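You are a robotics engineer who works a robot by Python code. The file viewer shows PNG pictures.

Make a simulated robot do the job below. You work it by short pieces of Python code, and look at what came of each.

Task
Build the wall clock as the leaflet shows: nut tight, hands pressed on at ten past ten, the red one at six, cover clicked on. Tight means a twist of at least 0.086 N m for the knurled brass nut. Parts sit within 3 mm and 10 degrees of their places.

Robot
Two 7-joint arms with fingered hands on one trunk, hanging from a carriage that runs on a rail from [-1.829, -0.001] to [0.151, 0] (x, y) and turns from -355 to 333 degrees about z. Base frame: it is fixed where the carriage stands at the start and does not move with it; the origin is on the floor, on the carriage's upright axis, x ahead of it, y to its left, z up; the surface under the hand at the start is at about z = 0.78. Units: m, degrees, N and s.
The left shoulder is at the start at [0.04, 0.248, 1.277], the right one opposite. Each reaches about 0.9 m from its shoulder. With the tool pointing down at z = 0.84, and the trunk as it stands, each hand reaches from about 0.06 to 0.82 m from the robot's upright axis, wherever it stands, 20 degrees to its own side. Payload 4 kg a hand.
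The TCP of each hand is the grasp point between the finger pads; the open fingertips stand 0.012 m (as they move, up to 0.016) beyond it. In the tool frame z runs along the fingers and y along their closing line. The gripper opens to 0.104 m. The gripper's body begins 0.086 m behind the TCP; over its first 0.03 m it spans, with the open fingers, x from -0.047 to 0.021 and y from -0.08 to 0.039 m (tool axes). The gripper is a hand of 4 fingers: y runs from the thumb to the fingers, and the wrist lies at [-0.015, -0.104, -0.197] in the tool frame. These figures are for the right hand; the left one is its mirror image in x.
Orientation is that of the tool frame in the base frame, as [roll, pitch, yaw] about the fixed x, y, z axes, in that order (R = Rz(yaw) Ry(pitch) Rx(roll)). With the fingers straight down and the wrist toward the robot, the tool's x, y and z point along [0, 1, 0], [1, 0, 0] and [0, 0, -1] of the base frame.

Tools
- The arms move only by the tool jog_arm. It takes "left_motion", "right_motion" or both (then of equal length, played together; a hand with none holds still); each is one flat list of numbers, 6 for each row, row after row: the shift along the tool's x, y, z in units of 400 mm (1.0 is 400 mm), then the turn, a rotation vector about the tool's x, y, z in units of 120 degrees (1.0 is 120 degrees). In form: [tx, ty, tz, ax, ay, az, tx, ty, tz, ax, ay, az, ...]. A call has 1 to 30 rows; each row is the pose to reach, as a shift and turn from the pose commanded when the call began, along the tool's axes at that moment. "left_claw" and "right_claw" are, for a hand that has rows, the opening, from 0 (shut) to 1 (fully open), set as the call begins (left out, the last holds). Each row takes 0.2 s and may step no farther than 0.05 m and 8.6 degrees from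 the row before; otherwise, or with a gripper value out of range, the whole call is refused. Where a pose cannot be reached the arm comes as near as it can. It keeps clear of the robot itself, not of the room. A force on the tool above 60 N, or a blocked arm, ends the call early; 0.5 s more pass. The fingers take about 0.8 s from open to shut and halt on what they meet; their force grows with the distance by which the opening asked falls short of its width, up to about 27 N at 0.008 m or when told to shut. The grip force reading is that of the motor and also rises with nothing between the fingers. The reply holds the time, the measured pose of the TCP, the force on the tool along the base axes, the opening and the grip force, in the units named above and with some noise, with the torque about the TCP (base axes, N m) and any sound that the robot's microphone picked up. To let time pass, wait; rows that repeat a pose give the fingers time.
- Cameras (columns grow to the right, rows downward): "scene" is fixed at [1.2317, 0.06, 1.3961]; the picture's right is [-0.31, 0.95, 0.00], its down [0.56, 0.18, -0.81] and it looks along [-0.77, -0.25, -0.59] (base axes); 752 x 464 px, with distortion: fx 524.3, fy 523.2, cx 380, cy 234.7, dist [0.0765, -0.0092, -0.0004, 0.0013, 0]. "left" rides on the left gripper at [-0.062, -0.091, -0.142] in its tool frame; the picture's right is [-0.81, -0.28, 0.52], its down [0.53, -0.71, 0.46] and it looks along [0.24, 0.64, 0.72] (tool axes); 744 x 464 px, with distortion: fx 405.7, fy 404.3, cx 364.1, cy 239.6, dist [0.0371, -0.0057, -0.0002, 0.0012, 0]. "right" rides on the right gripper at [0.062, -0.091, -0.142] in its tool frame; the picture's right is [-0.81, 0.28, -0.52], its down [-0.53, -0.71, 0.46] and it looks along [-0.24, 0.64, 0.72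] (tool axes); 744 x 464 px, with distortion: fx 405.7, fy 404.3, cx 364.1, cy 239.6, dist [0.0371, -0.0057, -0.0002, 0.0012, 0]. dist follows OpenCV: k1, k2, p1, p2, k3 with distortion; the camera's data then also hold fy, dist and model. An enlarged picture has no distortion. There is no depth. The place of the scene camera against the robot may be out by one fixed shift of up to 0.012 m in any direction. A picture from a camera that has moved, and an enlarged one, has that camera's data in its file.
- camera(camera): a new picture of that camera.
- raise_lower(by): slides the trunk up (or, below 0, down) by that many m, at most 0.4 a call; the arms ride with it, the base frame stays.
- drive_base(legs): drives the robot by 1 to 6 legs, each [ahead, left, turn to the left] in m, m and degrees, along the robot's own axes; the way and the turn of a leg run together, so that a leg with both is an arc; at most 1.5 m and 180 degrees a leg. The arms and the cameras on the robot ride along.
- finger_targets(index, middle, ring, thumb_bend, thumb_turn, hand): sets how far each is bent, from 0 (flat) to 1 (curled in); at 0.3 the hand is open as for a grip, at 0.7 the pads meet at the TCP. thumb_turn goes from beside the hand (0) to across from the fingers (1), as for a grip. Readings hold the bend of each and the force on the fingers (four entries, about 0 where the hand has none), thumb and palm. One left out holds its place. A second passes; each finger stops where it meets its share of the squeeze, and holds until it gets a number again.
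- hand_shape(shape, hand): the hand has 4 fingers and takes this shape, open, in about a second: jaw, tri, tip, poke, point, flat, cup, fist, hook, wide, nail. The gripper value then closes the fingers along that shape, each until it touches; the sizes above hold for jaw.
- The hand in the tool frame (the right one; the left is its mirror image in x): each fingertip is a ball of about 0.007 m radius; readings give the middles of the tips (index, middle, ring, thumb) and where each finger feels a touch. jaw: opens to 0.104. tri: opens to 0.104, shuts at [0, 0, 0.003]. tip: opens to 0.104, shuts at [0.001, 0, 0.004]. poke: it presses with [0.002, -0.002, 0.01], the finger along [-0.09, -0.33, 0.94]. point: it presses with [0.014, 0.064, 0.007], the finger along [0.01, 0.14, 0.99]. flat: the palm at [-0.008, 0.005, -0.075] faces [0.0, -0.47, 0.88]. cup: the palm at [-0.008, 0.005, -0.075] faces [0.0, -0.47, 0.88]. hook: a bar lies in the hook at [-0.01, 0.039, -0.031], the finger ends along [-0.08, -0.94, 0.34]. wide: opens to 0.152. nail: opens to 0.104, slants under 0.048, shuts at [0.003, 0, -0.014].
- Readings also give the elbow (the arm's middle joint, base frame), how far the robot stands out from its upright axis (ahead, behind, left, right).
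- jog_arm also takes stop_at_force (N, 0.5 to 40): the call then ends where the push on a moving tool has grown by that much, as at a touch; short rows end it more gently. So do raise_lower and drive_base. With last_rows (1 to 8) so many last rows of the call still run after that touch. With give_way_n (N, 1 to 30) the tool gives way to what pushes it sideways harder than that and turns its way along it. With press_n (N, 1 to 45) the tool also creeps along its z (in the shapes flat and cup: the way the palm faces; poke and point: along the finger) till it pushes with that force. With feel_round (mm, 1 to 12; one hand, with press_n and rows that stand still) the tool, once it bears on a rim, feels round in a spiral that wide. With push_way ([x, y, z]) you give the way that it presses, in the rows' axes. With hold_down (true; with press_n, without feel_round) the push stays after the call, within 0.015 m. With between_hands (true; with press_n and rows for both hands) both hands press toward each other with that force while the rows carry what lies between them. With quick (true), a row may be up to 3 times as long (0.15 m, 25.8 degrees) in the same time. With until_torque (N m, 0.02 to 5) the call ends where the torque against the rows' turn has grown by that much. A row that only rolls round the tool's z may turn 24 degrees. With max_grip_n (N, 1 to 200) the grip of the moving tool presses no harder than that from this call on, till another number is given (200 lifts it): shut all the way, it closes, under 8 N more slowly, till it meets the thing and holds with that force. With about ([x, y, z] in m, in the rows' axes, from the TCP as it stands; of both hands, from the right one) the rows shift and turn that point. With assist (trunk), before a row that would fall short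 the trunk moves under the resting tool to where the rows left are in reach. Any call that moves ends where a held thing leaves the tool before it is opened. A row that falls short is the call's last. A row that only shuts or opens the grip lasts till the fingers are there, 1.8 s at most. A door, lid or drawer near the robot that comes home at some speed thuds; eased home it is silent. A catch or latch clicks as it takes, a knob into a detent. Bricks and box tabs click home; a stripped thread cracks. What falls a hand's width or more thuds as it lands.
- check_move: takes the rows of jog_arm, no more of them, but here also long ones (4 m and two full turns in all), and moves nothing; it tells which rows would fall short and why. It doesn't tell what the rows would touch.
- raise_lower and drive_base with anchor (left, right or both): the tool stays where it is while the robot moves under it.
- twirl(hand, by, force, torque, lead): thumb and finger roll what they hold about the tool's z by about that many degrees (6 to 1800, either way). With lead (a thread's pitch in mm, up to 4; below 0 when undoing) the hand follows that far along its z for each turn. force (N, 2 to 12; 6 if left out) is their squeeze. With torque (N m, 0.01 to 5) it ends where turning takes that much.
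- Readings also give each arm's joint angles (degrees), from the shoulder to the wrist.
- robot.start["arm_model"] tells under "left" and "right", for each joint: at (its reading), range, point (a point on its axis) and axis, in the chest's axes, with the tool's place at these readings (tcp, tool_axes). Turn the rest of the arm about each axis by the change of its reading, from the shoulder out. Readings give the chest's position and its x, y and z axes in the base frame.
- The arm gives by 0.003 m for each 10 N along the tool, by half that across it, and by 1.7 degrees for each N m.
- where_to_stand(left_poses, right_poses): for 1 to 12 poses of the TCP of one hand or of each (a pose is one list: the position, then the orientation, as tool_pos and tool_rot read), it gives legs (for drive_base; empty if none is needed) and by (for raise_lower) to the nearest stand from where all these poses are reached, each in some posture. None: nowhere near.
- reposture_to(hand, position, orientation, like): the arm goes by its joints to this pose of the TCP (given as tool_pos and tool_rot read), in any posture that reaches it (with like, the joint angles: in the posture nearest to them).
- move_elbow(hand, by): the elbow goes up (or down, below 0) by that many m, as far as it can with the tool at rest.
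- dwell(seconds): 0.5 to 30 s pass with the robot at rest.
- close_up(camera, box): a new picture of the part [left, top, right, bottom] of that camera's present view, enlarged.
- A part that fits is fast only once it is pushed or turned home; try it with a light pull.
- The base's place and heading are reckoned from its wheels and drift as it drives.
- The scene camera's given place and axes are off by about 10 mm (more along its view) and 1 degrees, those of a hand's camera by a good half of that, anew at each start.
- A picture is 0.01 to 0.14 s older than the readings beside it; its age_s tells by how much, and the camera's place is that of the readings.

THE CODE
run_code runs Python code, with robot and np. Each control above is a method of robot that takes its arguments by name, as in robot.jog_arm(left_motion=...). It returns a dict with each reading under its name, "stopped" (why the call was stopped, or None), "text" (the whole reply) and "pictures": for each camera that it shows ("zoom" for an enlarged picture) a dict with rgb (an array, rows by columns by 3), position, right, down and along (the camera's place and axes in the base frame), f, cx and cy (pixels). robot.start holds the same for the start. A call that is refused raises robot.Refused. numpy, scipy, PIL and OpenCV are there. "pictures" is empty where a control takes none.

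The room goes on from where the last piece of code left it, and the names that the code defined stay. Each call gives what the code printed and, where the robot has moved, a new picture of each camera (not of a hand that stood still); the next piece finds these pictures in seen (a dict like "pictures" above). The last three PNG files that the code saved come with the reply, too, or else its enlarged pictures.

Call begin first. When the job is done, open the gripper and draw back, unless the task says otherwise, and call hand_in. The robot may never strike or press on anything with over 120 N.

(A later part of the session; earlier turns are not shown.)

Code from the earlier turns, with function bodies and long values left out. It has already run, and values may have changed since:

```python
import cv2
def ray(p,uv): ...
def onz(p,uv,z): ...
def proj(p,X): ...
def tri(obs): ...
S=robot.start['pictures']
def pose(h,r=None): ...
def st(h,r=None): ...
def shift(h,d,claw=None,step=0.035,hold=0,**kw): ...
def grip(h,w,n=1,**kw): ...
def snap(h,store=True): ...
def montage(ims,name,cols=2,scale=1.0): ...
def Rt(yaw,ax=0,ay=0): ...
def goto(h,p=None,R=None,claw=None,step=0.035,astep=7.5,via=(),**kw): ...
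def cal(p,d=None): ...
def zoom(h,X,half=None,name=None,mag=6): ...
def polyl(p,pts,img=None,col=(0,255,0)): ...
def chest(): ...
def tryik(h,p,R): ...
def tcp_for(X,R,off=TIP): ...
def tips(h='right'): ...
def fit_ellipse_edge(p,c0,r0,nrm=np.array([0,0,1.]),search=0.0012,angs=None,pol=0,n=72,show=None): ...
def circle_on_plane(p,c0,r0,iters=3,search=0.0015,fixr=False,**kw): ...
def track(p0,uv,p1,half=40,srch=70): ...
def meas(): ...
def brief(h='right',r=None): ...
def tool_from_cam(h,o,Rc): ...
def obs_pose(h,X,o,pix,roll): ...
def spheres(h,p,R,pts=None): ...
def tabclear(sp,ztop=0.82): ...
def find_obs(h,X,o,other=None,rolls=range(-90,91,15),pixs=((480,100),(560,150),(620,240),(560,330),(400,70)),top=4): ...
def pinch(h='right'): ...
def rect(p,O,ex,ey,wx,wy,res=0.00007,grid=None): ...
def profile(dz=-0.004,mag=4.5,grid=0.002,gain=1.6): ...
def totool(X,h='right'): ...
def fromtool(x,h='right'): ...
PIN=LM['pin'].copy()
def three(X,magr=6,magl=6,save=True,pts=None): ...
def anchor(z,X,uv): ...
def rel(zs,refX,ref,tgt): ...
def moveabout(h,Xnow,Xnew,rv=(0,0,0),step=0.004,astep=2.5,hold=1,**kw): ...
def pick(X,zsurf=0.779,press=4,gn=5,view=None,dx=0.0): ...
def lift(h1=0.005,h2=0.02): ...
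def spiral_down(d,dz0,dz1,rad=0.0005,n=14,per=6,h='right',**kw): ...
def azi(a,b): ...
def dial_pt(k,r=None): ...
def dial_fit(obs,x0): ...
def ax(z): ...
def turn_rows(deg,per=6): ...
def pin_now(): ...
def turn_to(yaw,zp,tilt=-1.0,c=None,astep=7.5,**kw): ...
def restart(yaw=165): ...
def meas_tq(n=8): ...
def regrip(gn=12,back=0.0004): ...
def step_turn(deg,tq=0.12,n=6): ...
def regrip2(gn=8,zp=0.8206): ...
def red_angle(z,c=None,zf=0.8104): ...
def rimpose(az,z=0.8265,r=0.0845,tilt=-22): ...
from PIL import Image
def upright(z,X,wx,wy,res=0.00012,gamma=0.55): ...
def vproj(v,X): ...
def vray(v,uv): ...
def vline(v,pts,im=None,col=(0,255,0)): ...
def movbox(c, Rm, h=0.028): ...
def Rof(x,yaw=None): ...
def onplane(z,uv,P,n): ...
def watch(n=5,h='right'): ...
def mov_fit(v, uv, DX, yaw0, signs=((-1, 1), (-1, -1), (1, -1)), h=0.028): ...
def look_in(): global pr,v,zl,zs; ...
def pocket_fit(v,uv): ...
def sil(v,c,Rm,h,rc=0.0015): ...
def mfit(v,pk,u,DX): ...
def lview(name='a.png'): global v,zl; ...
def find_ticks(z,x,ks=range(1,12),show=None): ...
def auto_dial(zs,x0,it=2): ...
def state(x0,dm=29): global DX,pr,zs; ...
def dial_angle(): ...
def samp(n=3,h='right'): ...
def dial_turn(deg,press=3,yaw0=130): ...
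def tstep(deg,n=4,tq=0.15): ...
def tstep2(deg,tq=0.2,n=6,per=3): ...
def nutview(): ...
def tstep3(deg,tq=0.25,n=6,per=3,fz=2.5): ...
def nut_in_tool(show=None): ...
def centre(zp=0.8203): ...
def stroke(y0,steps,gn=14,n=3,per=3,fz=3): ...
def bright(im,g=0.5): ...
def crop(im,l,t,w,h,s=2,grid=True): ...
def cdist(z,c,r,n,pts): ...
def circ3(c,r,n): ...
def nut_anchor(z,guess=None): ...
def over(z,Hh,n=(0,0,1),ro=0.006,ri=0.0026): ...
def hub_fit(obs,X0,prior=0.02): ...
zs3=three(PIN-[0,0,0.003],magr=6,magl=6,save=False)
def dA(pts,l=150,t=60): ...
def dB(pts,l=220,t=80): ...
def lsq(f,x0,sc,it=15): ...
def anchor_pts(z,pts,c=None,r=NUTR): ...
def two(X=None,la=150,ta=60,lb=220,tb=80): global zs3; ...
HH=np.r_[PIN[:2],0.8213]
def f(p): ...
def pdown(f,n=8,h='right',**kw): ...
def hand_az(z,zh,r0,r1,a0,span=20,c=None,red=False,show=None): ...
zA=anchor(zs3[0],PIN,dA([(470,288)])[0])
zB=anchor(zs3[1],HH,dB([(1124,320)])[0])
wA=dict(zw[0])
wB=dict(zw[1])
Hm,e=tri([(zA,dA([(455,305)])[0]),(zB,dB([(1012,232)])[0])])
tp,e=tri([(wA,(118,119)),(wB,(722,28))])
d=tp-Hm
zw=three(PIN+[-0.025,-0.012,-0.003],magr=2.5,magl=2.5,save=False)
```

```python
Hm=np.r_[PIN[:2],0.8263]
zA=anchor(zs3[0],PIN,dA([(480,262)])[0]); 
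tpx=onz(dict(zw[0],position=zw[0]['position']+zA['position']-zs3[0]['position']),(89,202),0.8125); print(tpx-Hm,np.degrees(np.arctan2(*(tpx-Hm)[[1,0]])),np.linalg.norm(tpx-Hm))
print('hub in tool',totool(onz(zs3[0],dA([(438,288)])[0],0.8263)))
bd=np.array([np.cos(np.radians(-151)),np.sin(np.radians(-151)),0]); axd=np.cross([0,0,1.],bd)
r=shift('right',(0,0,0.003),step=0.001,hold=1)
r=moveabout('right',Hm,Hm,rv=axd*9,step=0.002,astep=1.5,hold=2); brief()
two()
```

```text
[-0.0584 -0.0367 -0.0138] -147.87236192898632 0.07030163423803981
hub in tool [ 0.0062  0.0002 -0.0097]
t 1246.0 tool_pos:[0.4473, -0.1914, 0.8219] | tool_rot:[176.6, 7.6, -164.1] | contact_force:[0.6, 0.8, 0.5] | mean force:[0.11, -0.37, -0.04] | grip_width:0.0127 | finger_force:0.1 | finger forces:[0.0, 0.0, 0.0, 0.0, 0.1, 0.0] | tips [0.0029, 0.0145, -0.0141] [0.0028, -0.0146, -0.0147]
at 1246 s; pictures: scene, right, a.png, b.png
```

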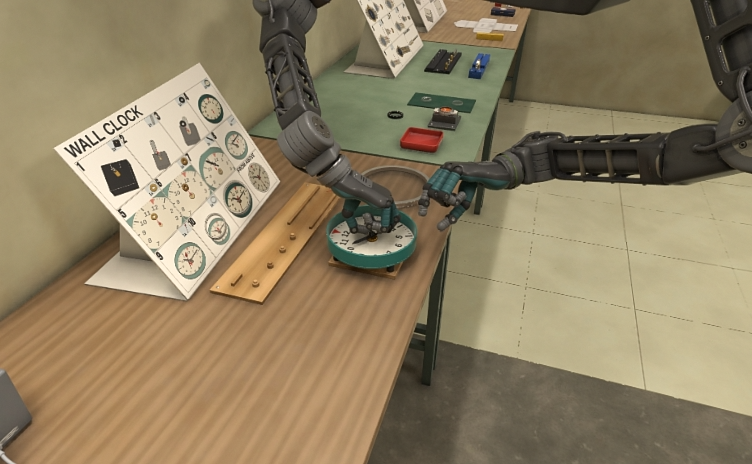

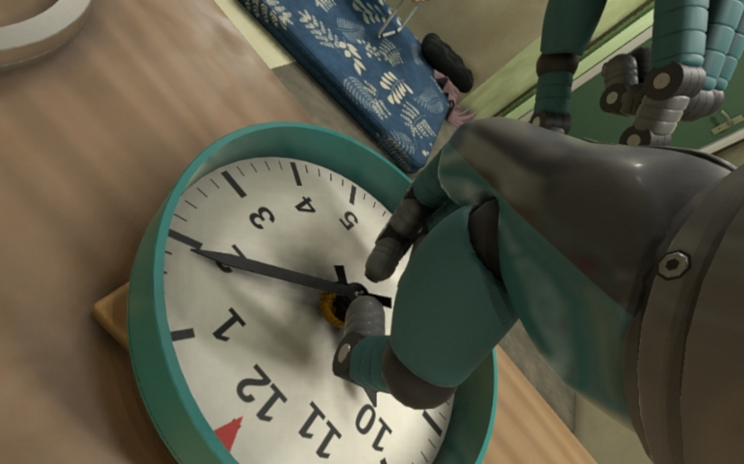

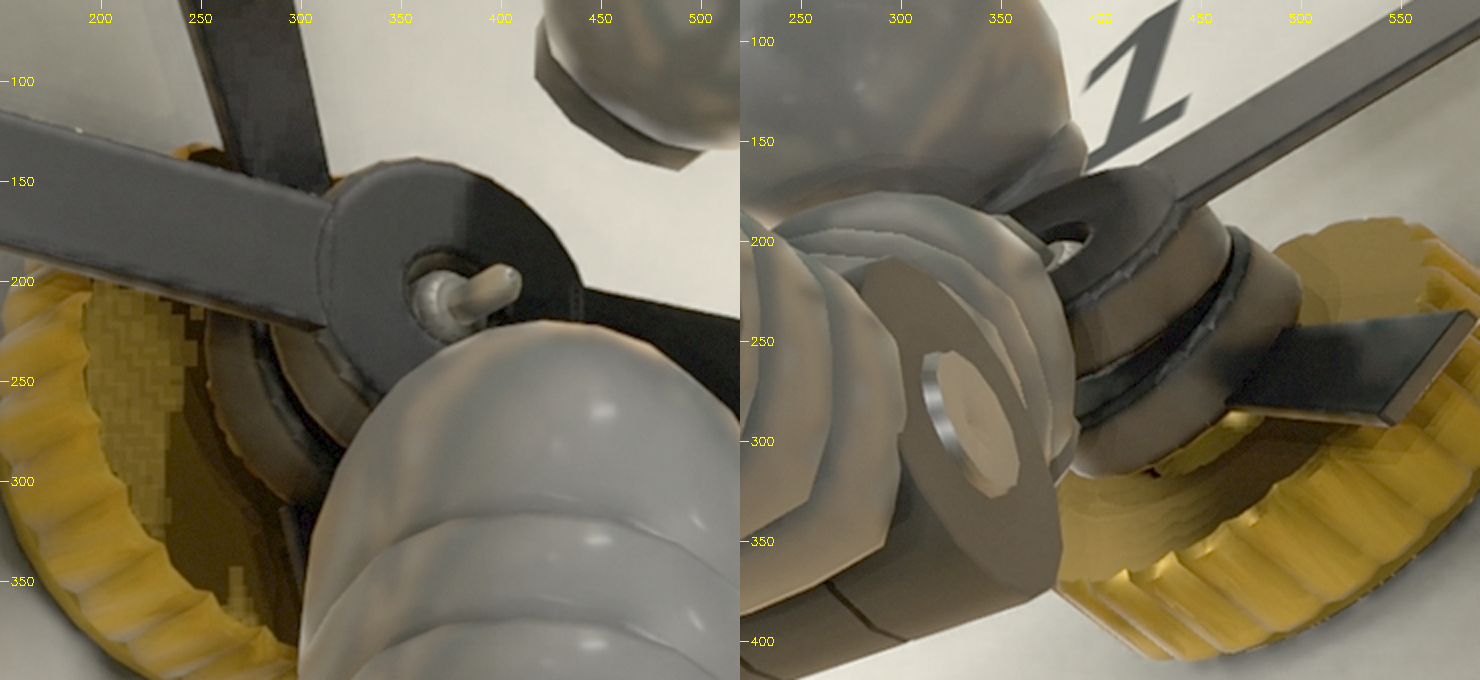

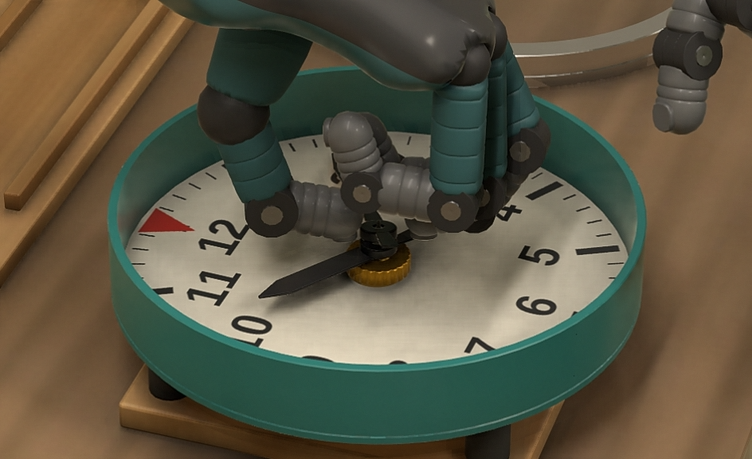

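```python
def hub_tool(z,uv,zt):
    p,R=z['tp'],z['tR']; o,d=ray(z,uv); ot=(o-p)@R; dt=d@R; return ot+dt*(zt-ot[2])/dt[2]
ht=hub_tool(zs3[0],dA([(458,295)])[0],-0.0058); print(ht, totool(Hm))
R=pose('right')[1]; d=R@np.array([ht[0]-0.0045,ht[1]+0.0015,0.001]); print(d)
r=shift('right',d,step=0.001,hold=2); brief()
r=grip('right',0,4,max_grip_n=6); brief()
two()
```

```text
[ 0.0055 -0.     -0.0058] [ 0.0053 -0.0018 -0.0053]
[-0.0012  0.0012 -0.001 ]
t 1247.1 tool_pos:[0.447, -0.1904, 0.8196] | tool_rot:[176.6, 7.6, -164.1] | contact_force:[0.6, 0.5, 0.6] | mean force:[0.07, -0.13, 0.34] | grip_width:0.0127 | finger_force:0.0 | finger forces:[0.0, 0.0, 0.1, 0.1, 0.2, 0.0] | tips [0.0029, 0.0145, -0.0141] [0.0028, -0.0146, -0.0147]
t 1249.1 tool_pos:[0.4468, -0.1899, 0.8196] | tool_rot:[176.6, 7.6, -164.1] | contact_force:[-0.7, -0.4, 0.3] | mean force:[-0.01, -0.18, 0.25] | grip_width:0.0043 | finger_force:5.9 | finger forces:[5.0, 0.1, 0.0, 0.0, 5.2, 0.0] | touch:[[0.0049, 0.0028, -0.0067], None, None, [0.0026, -0.0079, -0.0083]] | tips [0.0038, 0.008, -0.0132] [0.0019, -0.0133, -0.0153]
at 1249 s; pictures: scene, right, a.png, b.png
```

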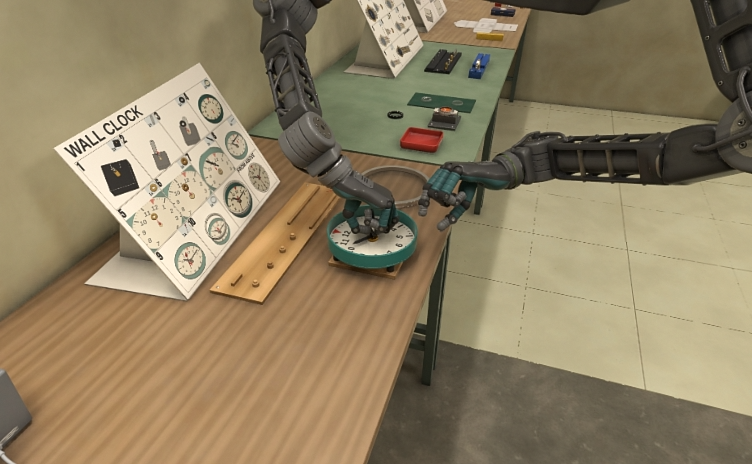

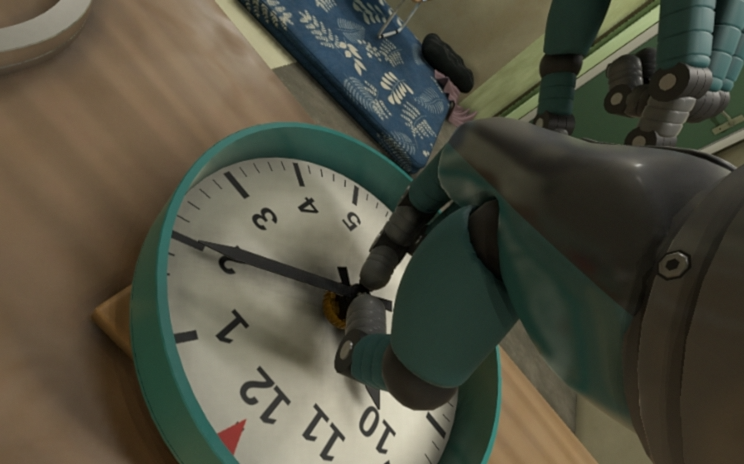

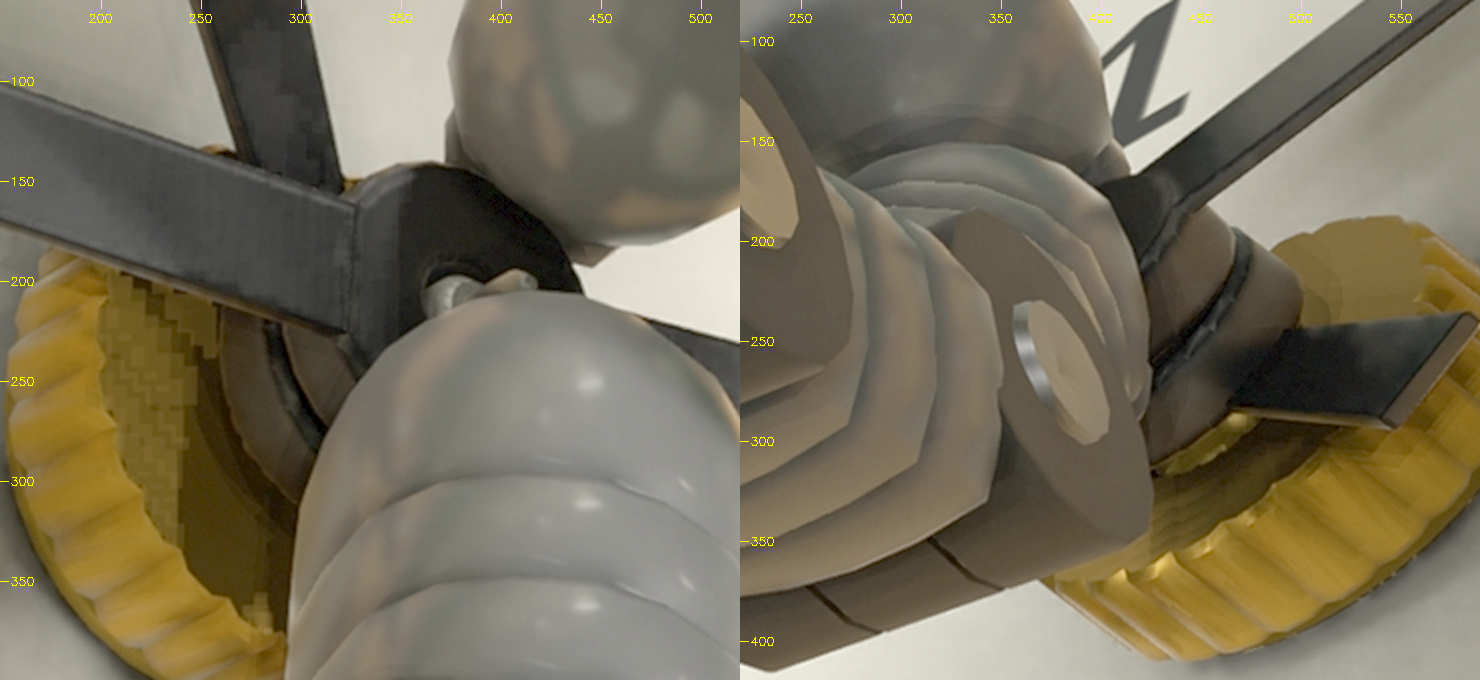

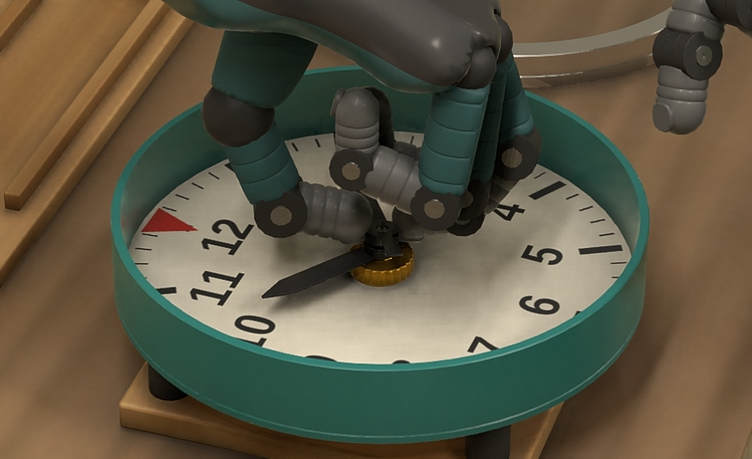

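```python
def wide(X=None):
    global zw
    zw=three(PIN+[-0.03,-0.017,-0.005] if X is None else X,magr=2.5,magl=2.5,save=False); montage([zw[0]['rgb'],zw[1]['rgb']],'c.png')
wide()
```

```text
at 1249 s; pictures: c.png
```

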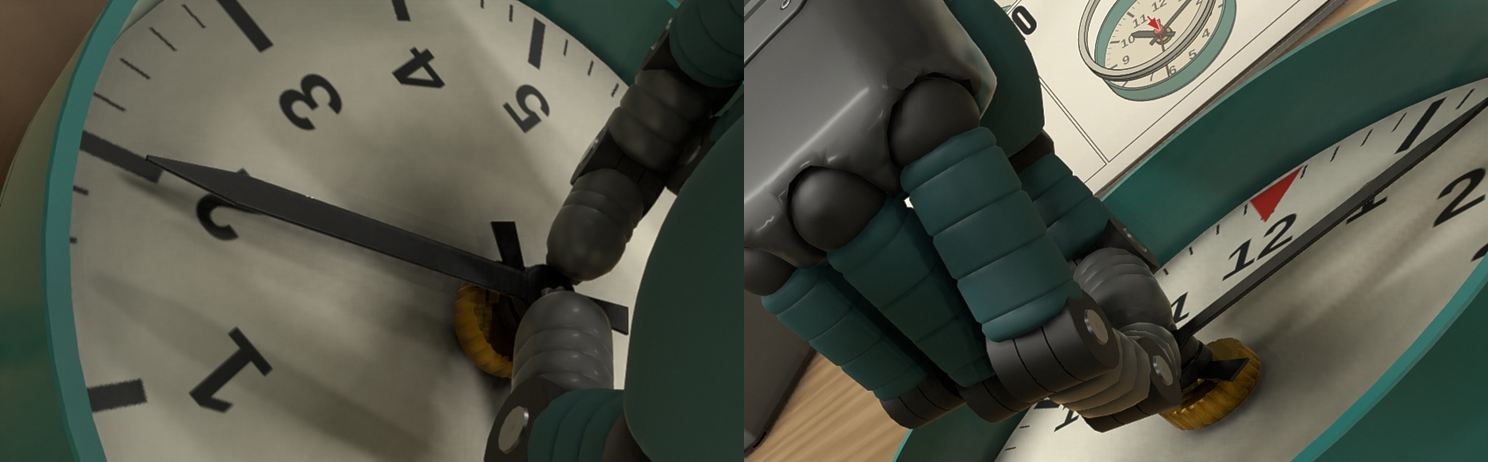

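```python
def tip_from_line(wA,uv,wB,l1,l2):
    o,d=ray(wA,uv); o2,d1=ray(wB,l1); _,d2=ray(wB,l2); n=np.cross(d1,d2); return o+d*np.dot(o2-o,n)/np.dot(d,n)
zA=anchor(zs3[0],PIN,dA([(523,280)])[0]); zB=anchor(zs3[1],HH,dB([(1128,331)])[0])
wA=dict(zw[0]); wA['position']=wA['position']+zA['position']-zs3[0]['position']; wB=dict(zw[1]); wB['position']=wB['position']+zB['position']-zs3[1]['position']
Hm=np.r_[PIN[:2],0.8255]
tp=tip_from_line(wA,(147,157),wB,(736,111),(556,246)); d=tp-Hm; print('tip',d,np.linalg.norm(d),'az',np.degrees(np.arctan2(d[1],d[0])),'slope',np.degrees(np.arcsin(d[2]/np.linalg.norm(d))))
```

```text
tip [-0.0597 -0.0355 -0.0079] 0.06988019965631753 az -149.24727892697706 slope -6.504344199657794
at 1249 s; pictures: none, as the robot has not moved
```

```python
r=moveabout('right',Hm-[0,0,0.0015],Hm-[0,0,0.001],rv=-axd*6.3+np.array([0,0,-2.0]),step=0.001,astep=1,hold=2); brief()
r=pdown(3); brief(); two(); wide()
```

```text
t 1251.0 tool_pos:[0.4463, -0.1902, 0.8208] | tool_rot:[177.9, 1.6, -166.2] | contact_force:[-0.5, -0.3, 0.3] | mean force:[-0.32, -0.12, 0.19] | grip_width:0.0042 | finger_force:6.3 | finger forces:[4.8, 0.0, 0.0, 0.0, 5.2, 0.1] | touch:[[0.0048, 0.003, -0.007], None, None, [0.0042, -0.0084, -0.0084]] | tips [0.0038, 0.008, -0.0132] [0.003, -0.0128, -0.0153]
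t 1252.8 tool_pos:[0.4464, -0.1902, 0.8204] | tool_rot:[177.9, 1.7, -166.3] | contact_force:[-0.8, -0.5, 2.2] | mean force:[-0.42, 0.01, 2.84] | grip_width:0.0047 | finger_force:5.9 | finger forces:[6.2, 0.1, 0.0, 0.0, 6.1, 0.0] | touch:[[0.0048, 0.0034, -0.0068], None, None, [0.0043, -0.0071, -0.0077]] | tips [0.0038, 0.008, -0.0132] [0.003, -0.0128, -0.0153]
at 1253 s; pictures: scene, right, a.png, b.png, c.png
```

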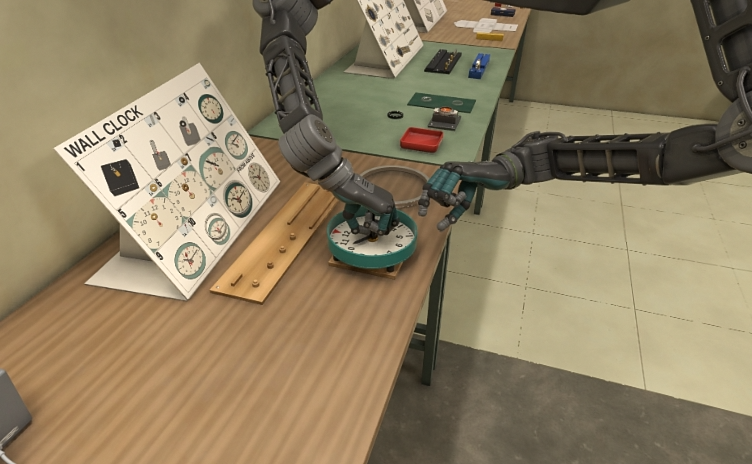

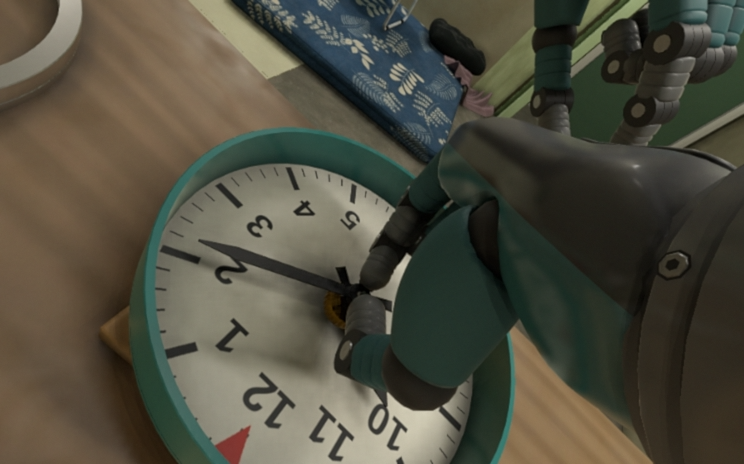

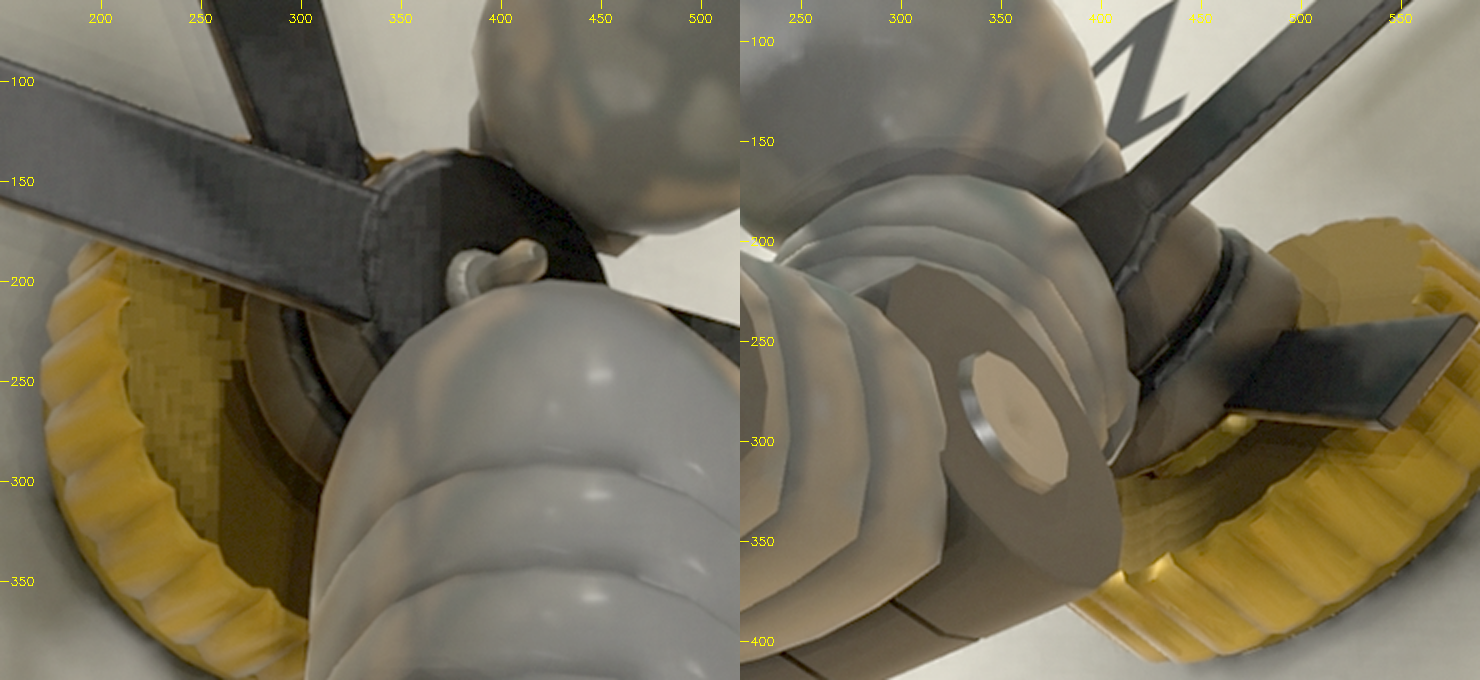

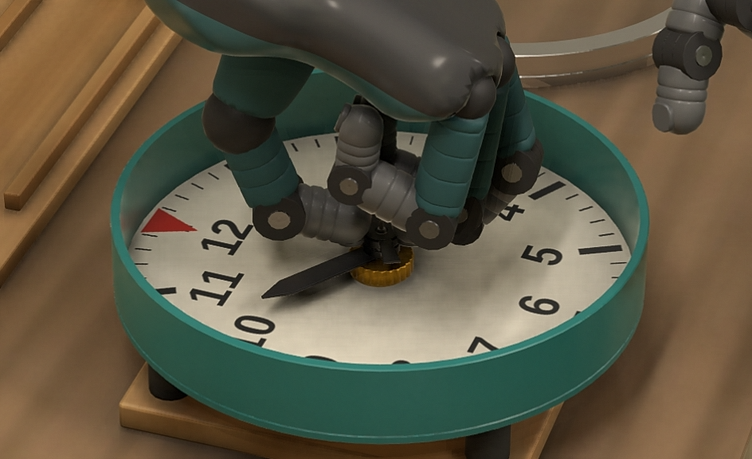

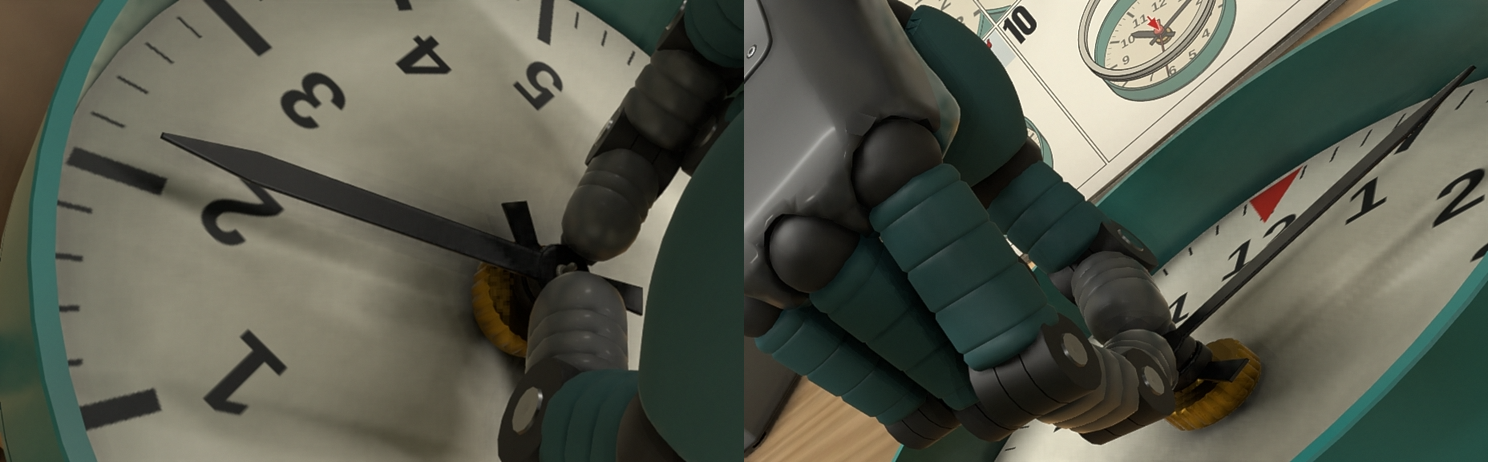

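```python
zA=anchor(zs3[0],PIN,dA([(535,252)])[0]); zB=anchor(zs3[1],HH,dB([(1126,331)])[0])
wA=dict(zw[0]); wA['position']=wA['position']+zA['position']-zs3[0]['position']; wB=dict(zw[1]); wB['position']=wB['position']+zB['position']-zs3[1]['position']
tp,e=tri([(wA,(162,135)),(wB,(730,68))]); d=tp-Hm; print('tip',d,e,'az',np.degrees(np.arctan2(d[1],d[0])),'slope',np.degrees(np.arcsin(d[2]/np.linalg.norm(d))))
def heard(r): return [l for l in r['text'].split('\n') if 'heard' in l]
for f_ in (4.5,6,8):
    r=pdown(f_,n=6,max_grip_n=10); brief()
    if heard(r): break
two()
```

```text
tip [-0.0613 -0.0338  0.    ] [0.00015910441832210707, 0.00015910441832205015] az -151.15694526171444 slope 0.011878957457383278
t 1254.2 tool_pos:[0.446, -0.1906, 0.8196] | tool_rot:[177.8, 1.8, -166.2] | contact_force:[0.7, 0.9, 3.5] | mean force:[0.27, 0.42, 4.33] | grip_width:0.005 | finger_force:10.6 | finger forces:[10.5, 0.0, 0.0, 0.1, 10.3, 0.1] | touch:[[0.0046, 0.0031, -0.007], None, None, [0.0024, -0.0082, -0.0082]] | tips [0.0051, 0.0078, -0.0139] [0.0021, -0.0131, -0.0155]
t 1255.6 tool_pos:[0.4461, -0.1907, 0.8194] | tool_rot:[177.8, 1.8, -166.2] | contact_force:[-0.4, -0.6, 7.3] | mean force:[0.01, 0.26, 5.79] | grip_width:0.0054 | finger_force:10.2 | finger forces:[11.4, 0.0, 0.0, 0.0, 11.5, 0.0] | touch:[[0.0047, 0.0031, -0.0078], None, None, [0.004, -0.0082, -0.0085]] | tips [0.0051, 0.0078, -0.0139] [0.0021, -0.0131, -0.0155]
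t 1257.0 tool_pos:[0.4463, -0.1907, 0.8191] | tool_rot:[177.8, 1.8, -166.2] | contact_force:[-0.8, -1.6, 8.7] | mean force:[-0.49, -0.12, 7.75] | grip_width:0.0058 | finger_force:10.1 | finger forces:[12.5, 0.0, 0.1, 0.1, 12.6, 0.1] | touch:[[0.0049, 0.0023, -0.0071], None, None, [0.0023, -0.0078, -0.0084]] | tips [0.0051, 0.0078, -0.0139] [0.0021, -0.0131, -0.0155]
at 1257 s; pictures: scene, a.png, b.png
```

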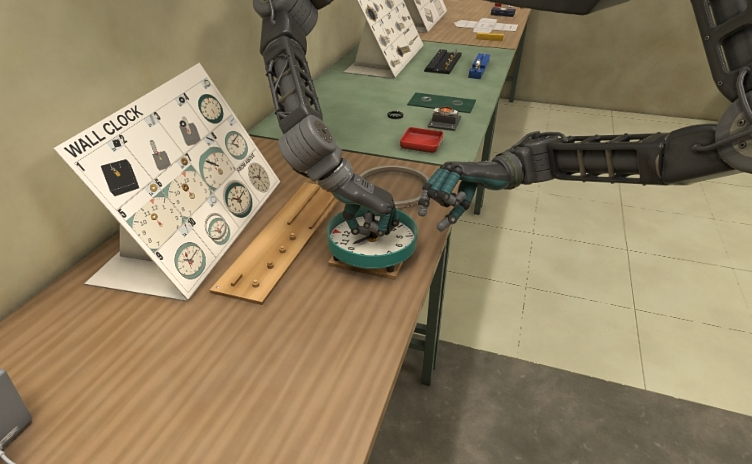

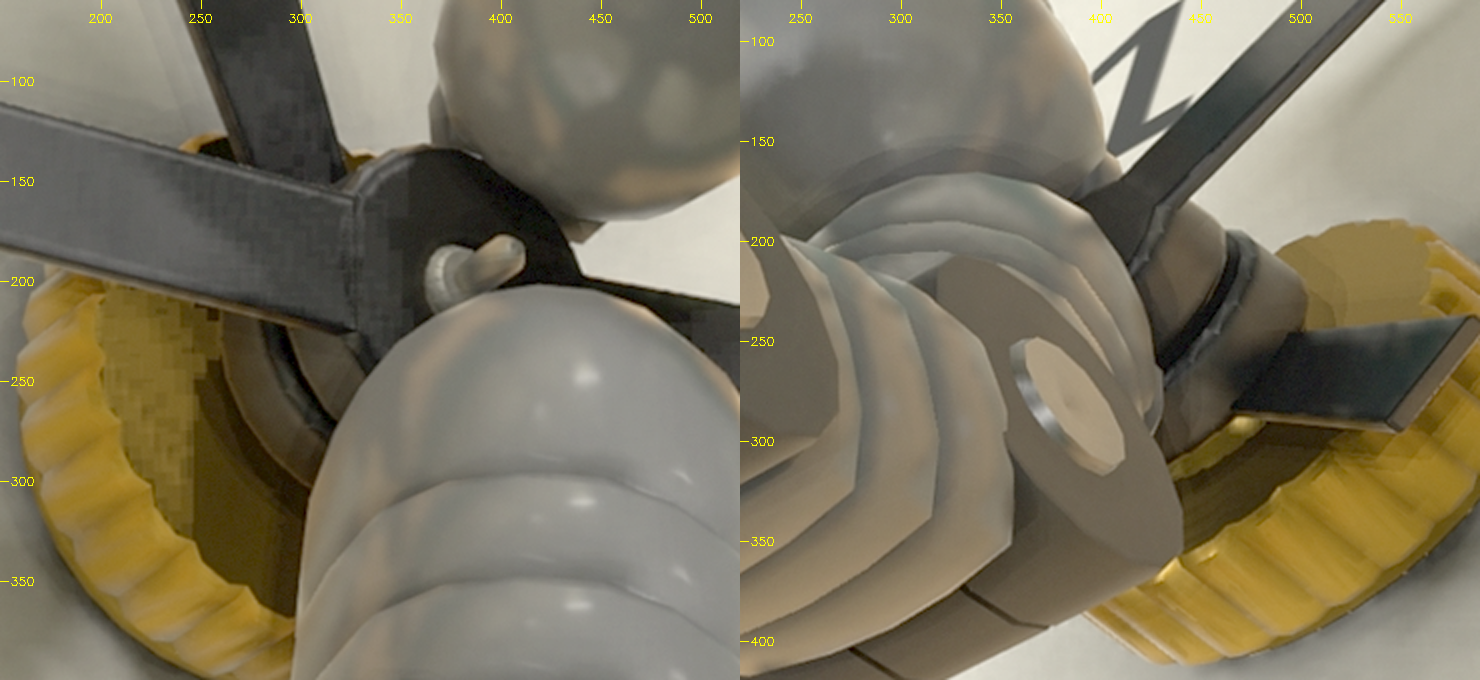

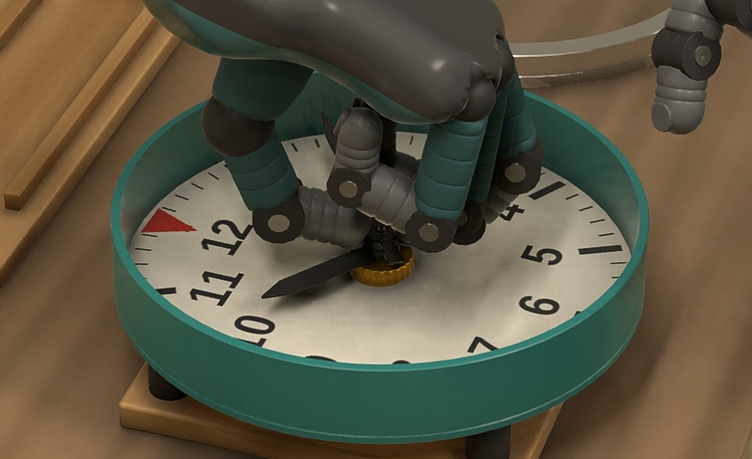

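```python
r=pdown(1.0,n=6,max_grip_n=6); brief()
a=robot.close_up(camera='scene',box=[175,130,300,207])['pictures']['zoom']['rgb']
b=robot.close_up(camera='scene',box=[160,200,285,277])['pictures']['zoom']['rgb']
montage([a,b],'a.png')
Image.fromarray(robot.camera(camera='left')['pictures']['left']['rgb']).save('b.png')
```

```text
t 1258.4 tool_pos:[0.4459, -0.191, 0.82] | tool_rot:[177.9, 1.9, -166.1] | contact_force:[0.4, 0.0, 1.5] | mean force:[-0.17, -0.17, 2.45] | grip_width:0.0047 | finger_force:6.0 | finger forces:[5.4, 0.0, 0.0, 0.0, 5.9, 0.0] | touch:[[0.0074, 0.004, -0.0075], None, None, [0.0031, -0.0079, -0.0075]] | tips [0.0048, 0.0082, -0.0135] [0.0037, -0.0137, -0.0153]
at 1258 s; pictures: scene, a.png, b.png
```

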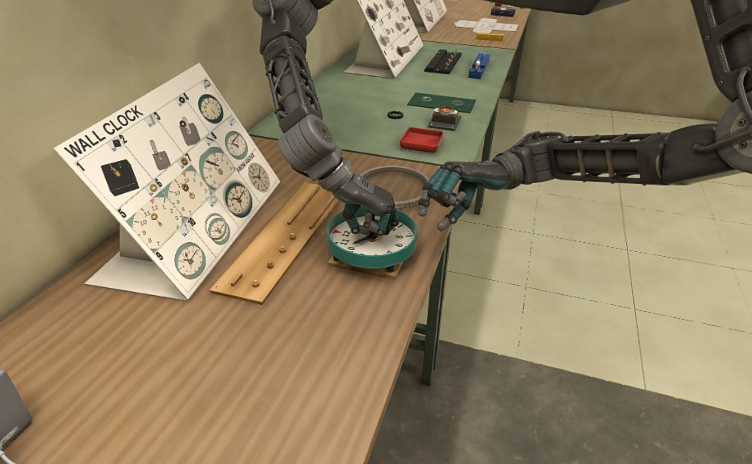

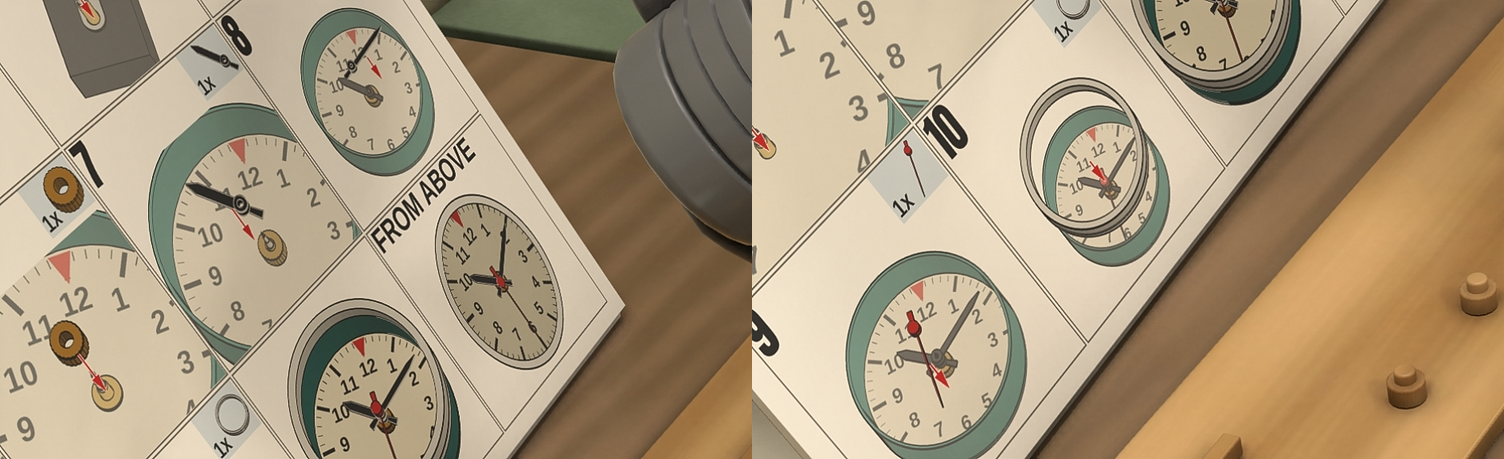

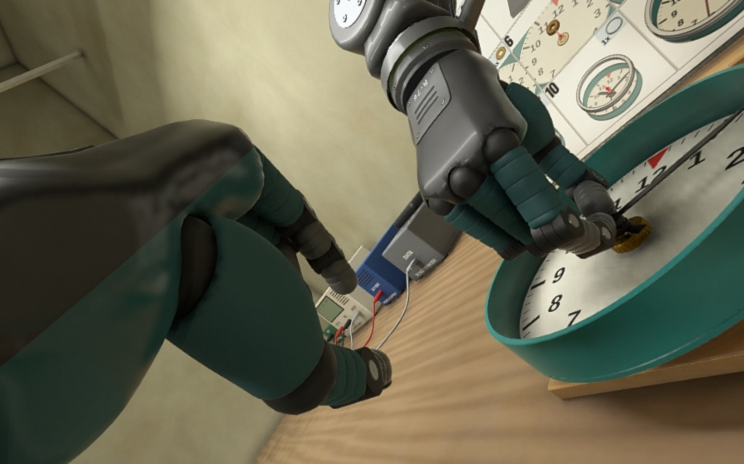

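```python
r=grip('right',0.014,3)
r=shift('right',(0,0,0.05),step=0.006); brief()
# leaflet plane points from the scene and left views
ps=cal(snap('scene')); pl=cal(snap('left'))
P10,e=tri([(ps,(218,229)),(pl,(605,88))]); print(P10,e)
n=np.array([0,np.cos(np.radians(25)),np.sin(np.radians(25))])
for nm,uv in (('9',(191,260)),('8',(236,145)),('8icon',(233,126)),('7',(215,167))):
    print(nm,onplane(ps,uv,P10,n))
a=robot.close_up(camera='left',box=[478,112,602,189])['pictures']['zoom']['rgb']
b=robot.close_up(camera='left',box=[545,50,669,127])['pictures']['zoom']['rgb']
montage([a,b],'a.png')
```

```text
t 1262.2 tool_pos:[0.4449, -0.1907, 0.8703] | tool_rot:[177.9, 1.9, -166.1] | contact_force:[0.7, -0.4, -0.2] | grip_width:0.0143 | finger_force:0.1 | finger forces:[0.1, 0.1, 0.1, 0.0, 0.0, 0.1] | tips [0.003, 0.0143, -0.0133] [0.0033, -0.0154, -0.0153]
[ 0.5143 -0.4777  0.8228] [0.0005831221839852757, 0.0005831221839854312]
9 [ 0.6071 -0.475   0.8169]
8 [ 0.3463 -0.5203  0.914 ]
8icon [ 0.3241 -0.5345  0.9445]
7 [ 0.4333 -0.5169  0.9068]
at 1262 s; pictures: scene, right, a.png
```

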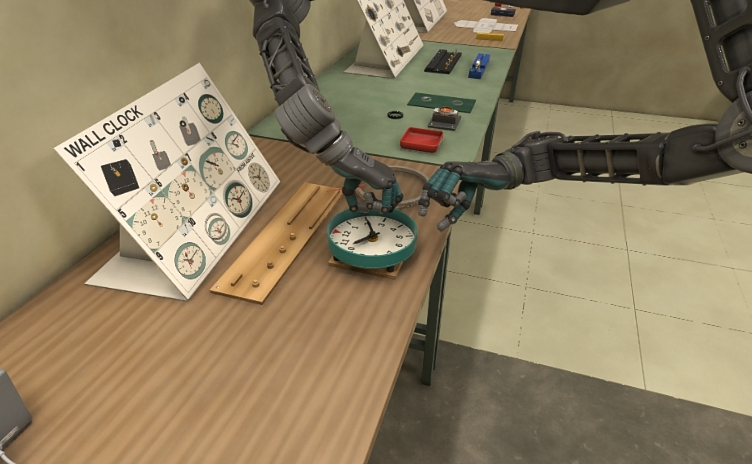

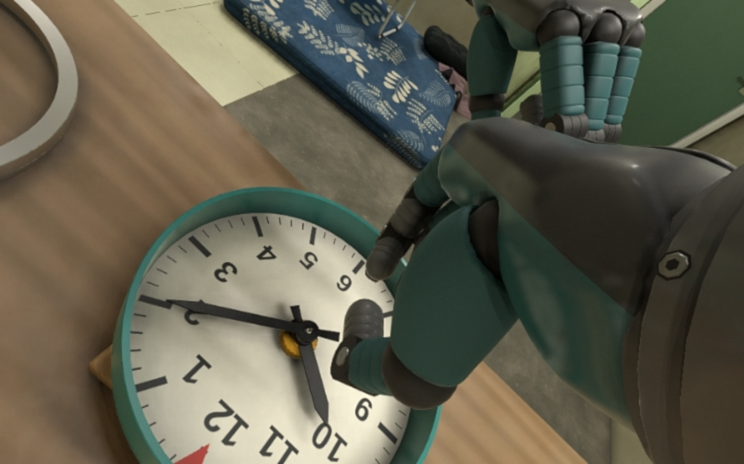

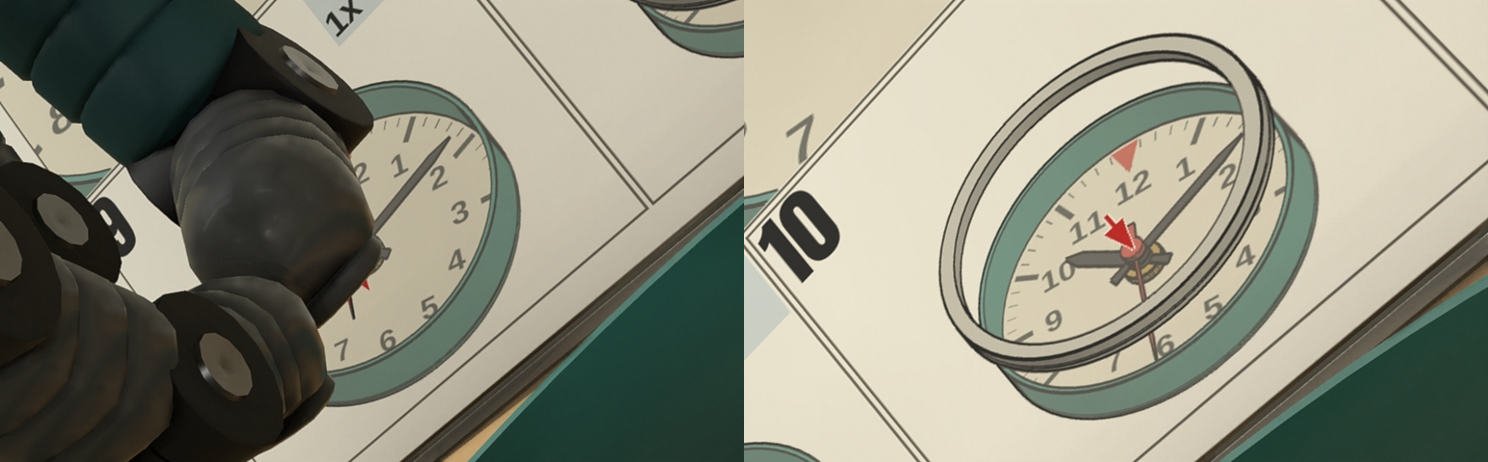

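```python
for tp_,yaw in (((0.44,-0.33,0.90),10),((0.40,-0.33,0.90),10),((0.42,-0.32,0.92),0),((0.42,-0.32,0.92),20)):
    for tilt in (0,-15):
        R=Rt(yaw,tilt,0); tryik('right',np.array(tp_),R)
        base=dict(S['right']); base['hand']='right'; base['tp'],base['tR']=np.array(tp_),R; c=cal(base)
        print(tp_,yaw,tilt,np.round(c['position'],3),np.round(proj(c,[(0.3463,-0.5203,0.914),(0.3241,-0.5345,0.9445),(0.607,-0.475,0.817),(0.4333,-0.5169,0.9068)])).tolist())
```

```text
right [  96.    6. -144.  118.   54.  -83. -169.] 0.0294 17.9 elbow [ 0.3339 -0.4106  1.3589] wrist [ 0.3588 -0.19    1.0846]
(0.44, -0.33, 0.9) 10 0 [ 0.481 -0.222  1.049] [[565.0, 199.0], [625.0, 186.0], [226.0, 78.0], [476.0, 131.0]]
right [  92.   -0. -144.  113.   57.  -95. -169.] 0.0258 15.2 elbow [ 0.3506 -0.3807  1.334 ] wrist [ 0.3612 -0.1601  1.0587]
(0.44, -0.33, 0.9) 10 -15 [ 0.475 -0.188  1.018] [[519.0, 228.0], [566.0, 214.0], [196.0, 131.0], [435.0, 171.0]]
right [  95.    8. -144.  122.   53.  -86. -169.] 0.0275 15.3 elbow [ 0.3265 -0.422   1.3513] wrist [ 0.3317 -0.1884  1.0869]
(0.4, -0.33, 0.9) 10 0 [ 0.441 -0.222  1.049] [[529.0, 164.0], [587.0, 150.0], [185.0, 41.0], [438.0, 94.0]]
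right [  90.    2. -144.  117.   56.  -98. -169.] 0.0219 12.1 elbow [ 0.3439 -0.3923  1.3252] wrist [ 0.3335 -0.1598  1.06  ]
(0.4, -0.33, 0.9) 10 -15 [ 0.435 -0.188  1.018] [[483.0, 199.0], [531.0, 184.0], [155.0, 98.0], [398.0, 140.0]]
right [ 102.    4. -144.  120.   64.  -79. -169.] 0.019 11.7 elbow [ 0.3368 -0.4013  1.3886] wrist [ 0.3662 -0.1896  1.1078]
(0.42, -0.32, 0.92) 0 0 [ 0.479 -0.221  1.069] [[499.0, 154.0], [549.0, 137.0], [152.0, 68.0], [410.0, 98.0]]
right [  97.   -3. -144.  114.   69.  -91. -169.] 0.0159 9.5 elbow [ 0.3581 -0.3642  1.3628] wrist [ 0.3735 -0.155   1.0791]
(0.42, -0.32, 0.92) 0 -15 [ 0.479 -0.186  1.038] [[455.0, 195.0], [496.0, 178.0], [121.0, 121.0], [372.0, 146.0]]
right [   2.   20.  -42.  121.  159.  104. -101.] 0.0 0.0 elbow [ 0.0433 -0.3326  1.0369] wrist [ 0.3703 -0.2269  1.1173]
(0.42, -0.32, 0.92) 20 0 [ 0.441 -0.207  1.069] [[555.0, 227.0], [613.0, 221.0], [258.0, 87.0], [474.0, 154.0]]
right [  4.  22. -53. 118. 143. 104. -94.] 0.0 0.0 elbow [ 0.0423 -0.3417  1.0399] wrist [ 0.354  -0.1823  1.0835]
(0.42, -0.32, 0.92) 20 -15 [ 0.429 -0.174  1.038] [[513.0, 256.0], [562.0, 246.0], [224.0, 144.0], [434.0, 194.0]]
at 1262 s; pictures: none, as the robot has not moved
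```

```python
turn_to(25,0.885); st('right')
p,R=pose('right')
goto('right',p+[-0.02,-0.06,0.0],Rt(25,-12,0),step=0.015,astep=4); st('right')
pr=cal(snap('right')); print(proj(pr,[(0.3463,-0.5203,0.914),(0.3241,-0.5345,0.9445),(0.607,-0.475,0.817),(0.4333,-0.5169,0.9068)]))
zoom('right',(0.607,-0.475,0.817),mag=6,name='a.png'); zoom('right',(0.4333,-0.5169,0.915),mag=4,name='b.png');
```

```text
right t 1267.3 pos [0.4385, -0.1968, 0.8683] rot [179.0, 0.2, 25.0] F [-0.3, -0.7, 0.7] w 0.0143 gf 0.0 ff [0.0, 0.0, 0.0, 0.1, 0.0, 0.1] q [7.4, 11.9, -62.0, 107.9, -26.5, -104.5, 90.8]
right t 1268.8 pos [0.42, -0.2572, 0.8683] rot [168.0, 0.3, 25.1] F [0.4, 0.4, -0.1] w 0.0143 gf 0.0 ff [0.1, 0.1, 0.1, 0.0, 0.1, 0.0] q [7.0, 20.9, -64.4, 111.2, -33.8, -102.4, 94.0]
[[592.9089 210.3391]
 [644.8019 202.3006]
 [317.88    95.2965]
 [515.9123 147.4548]]
at 1269 s; pictures: scene, right, a.png, b.png
```

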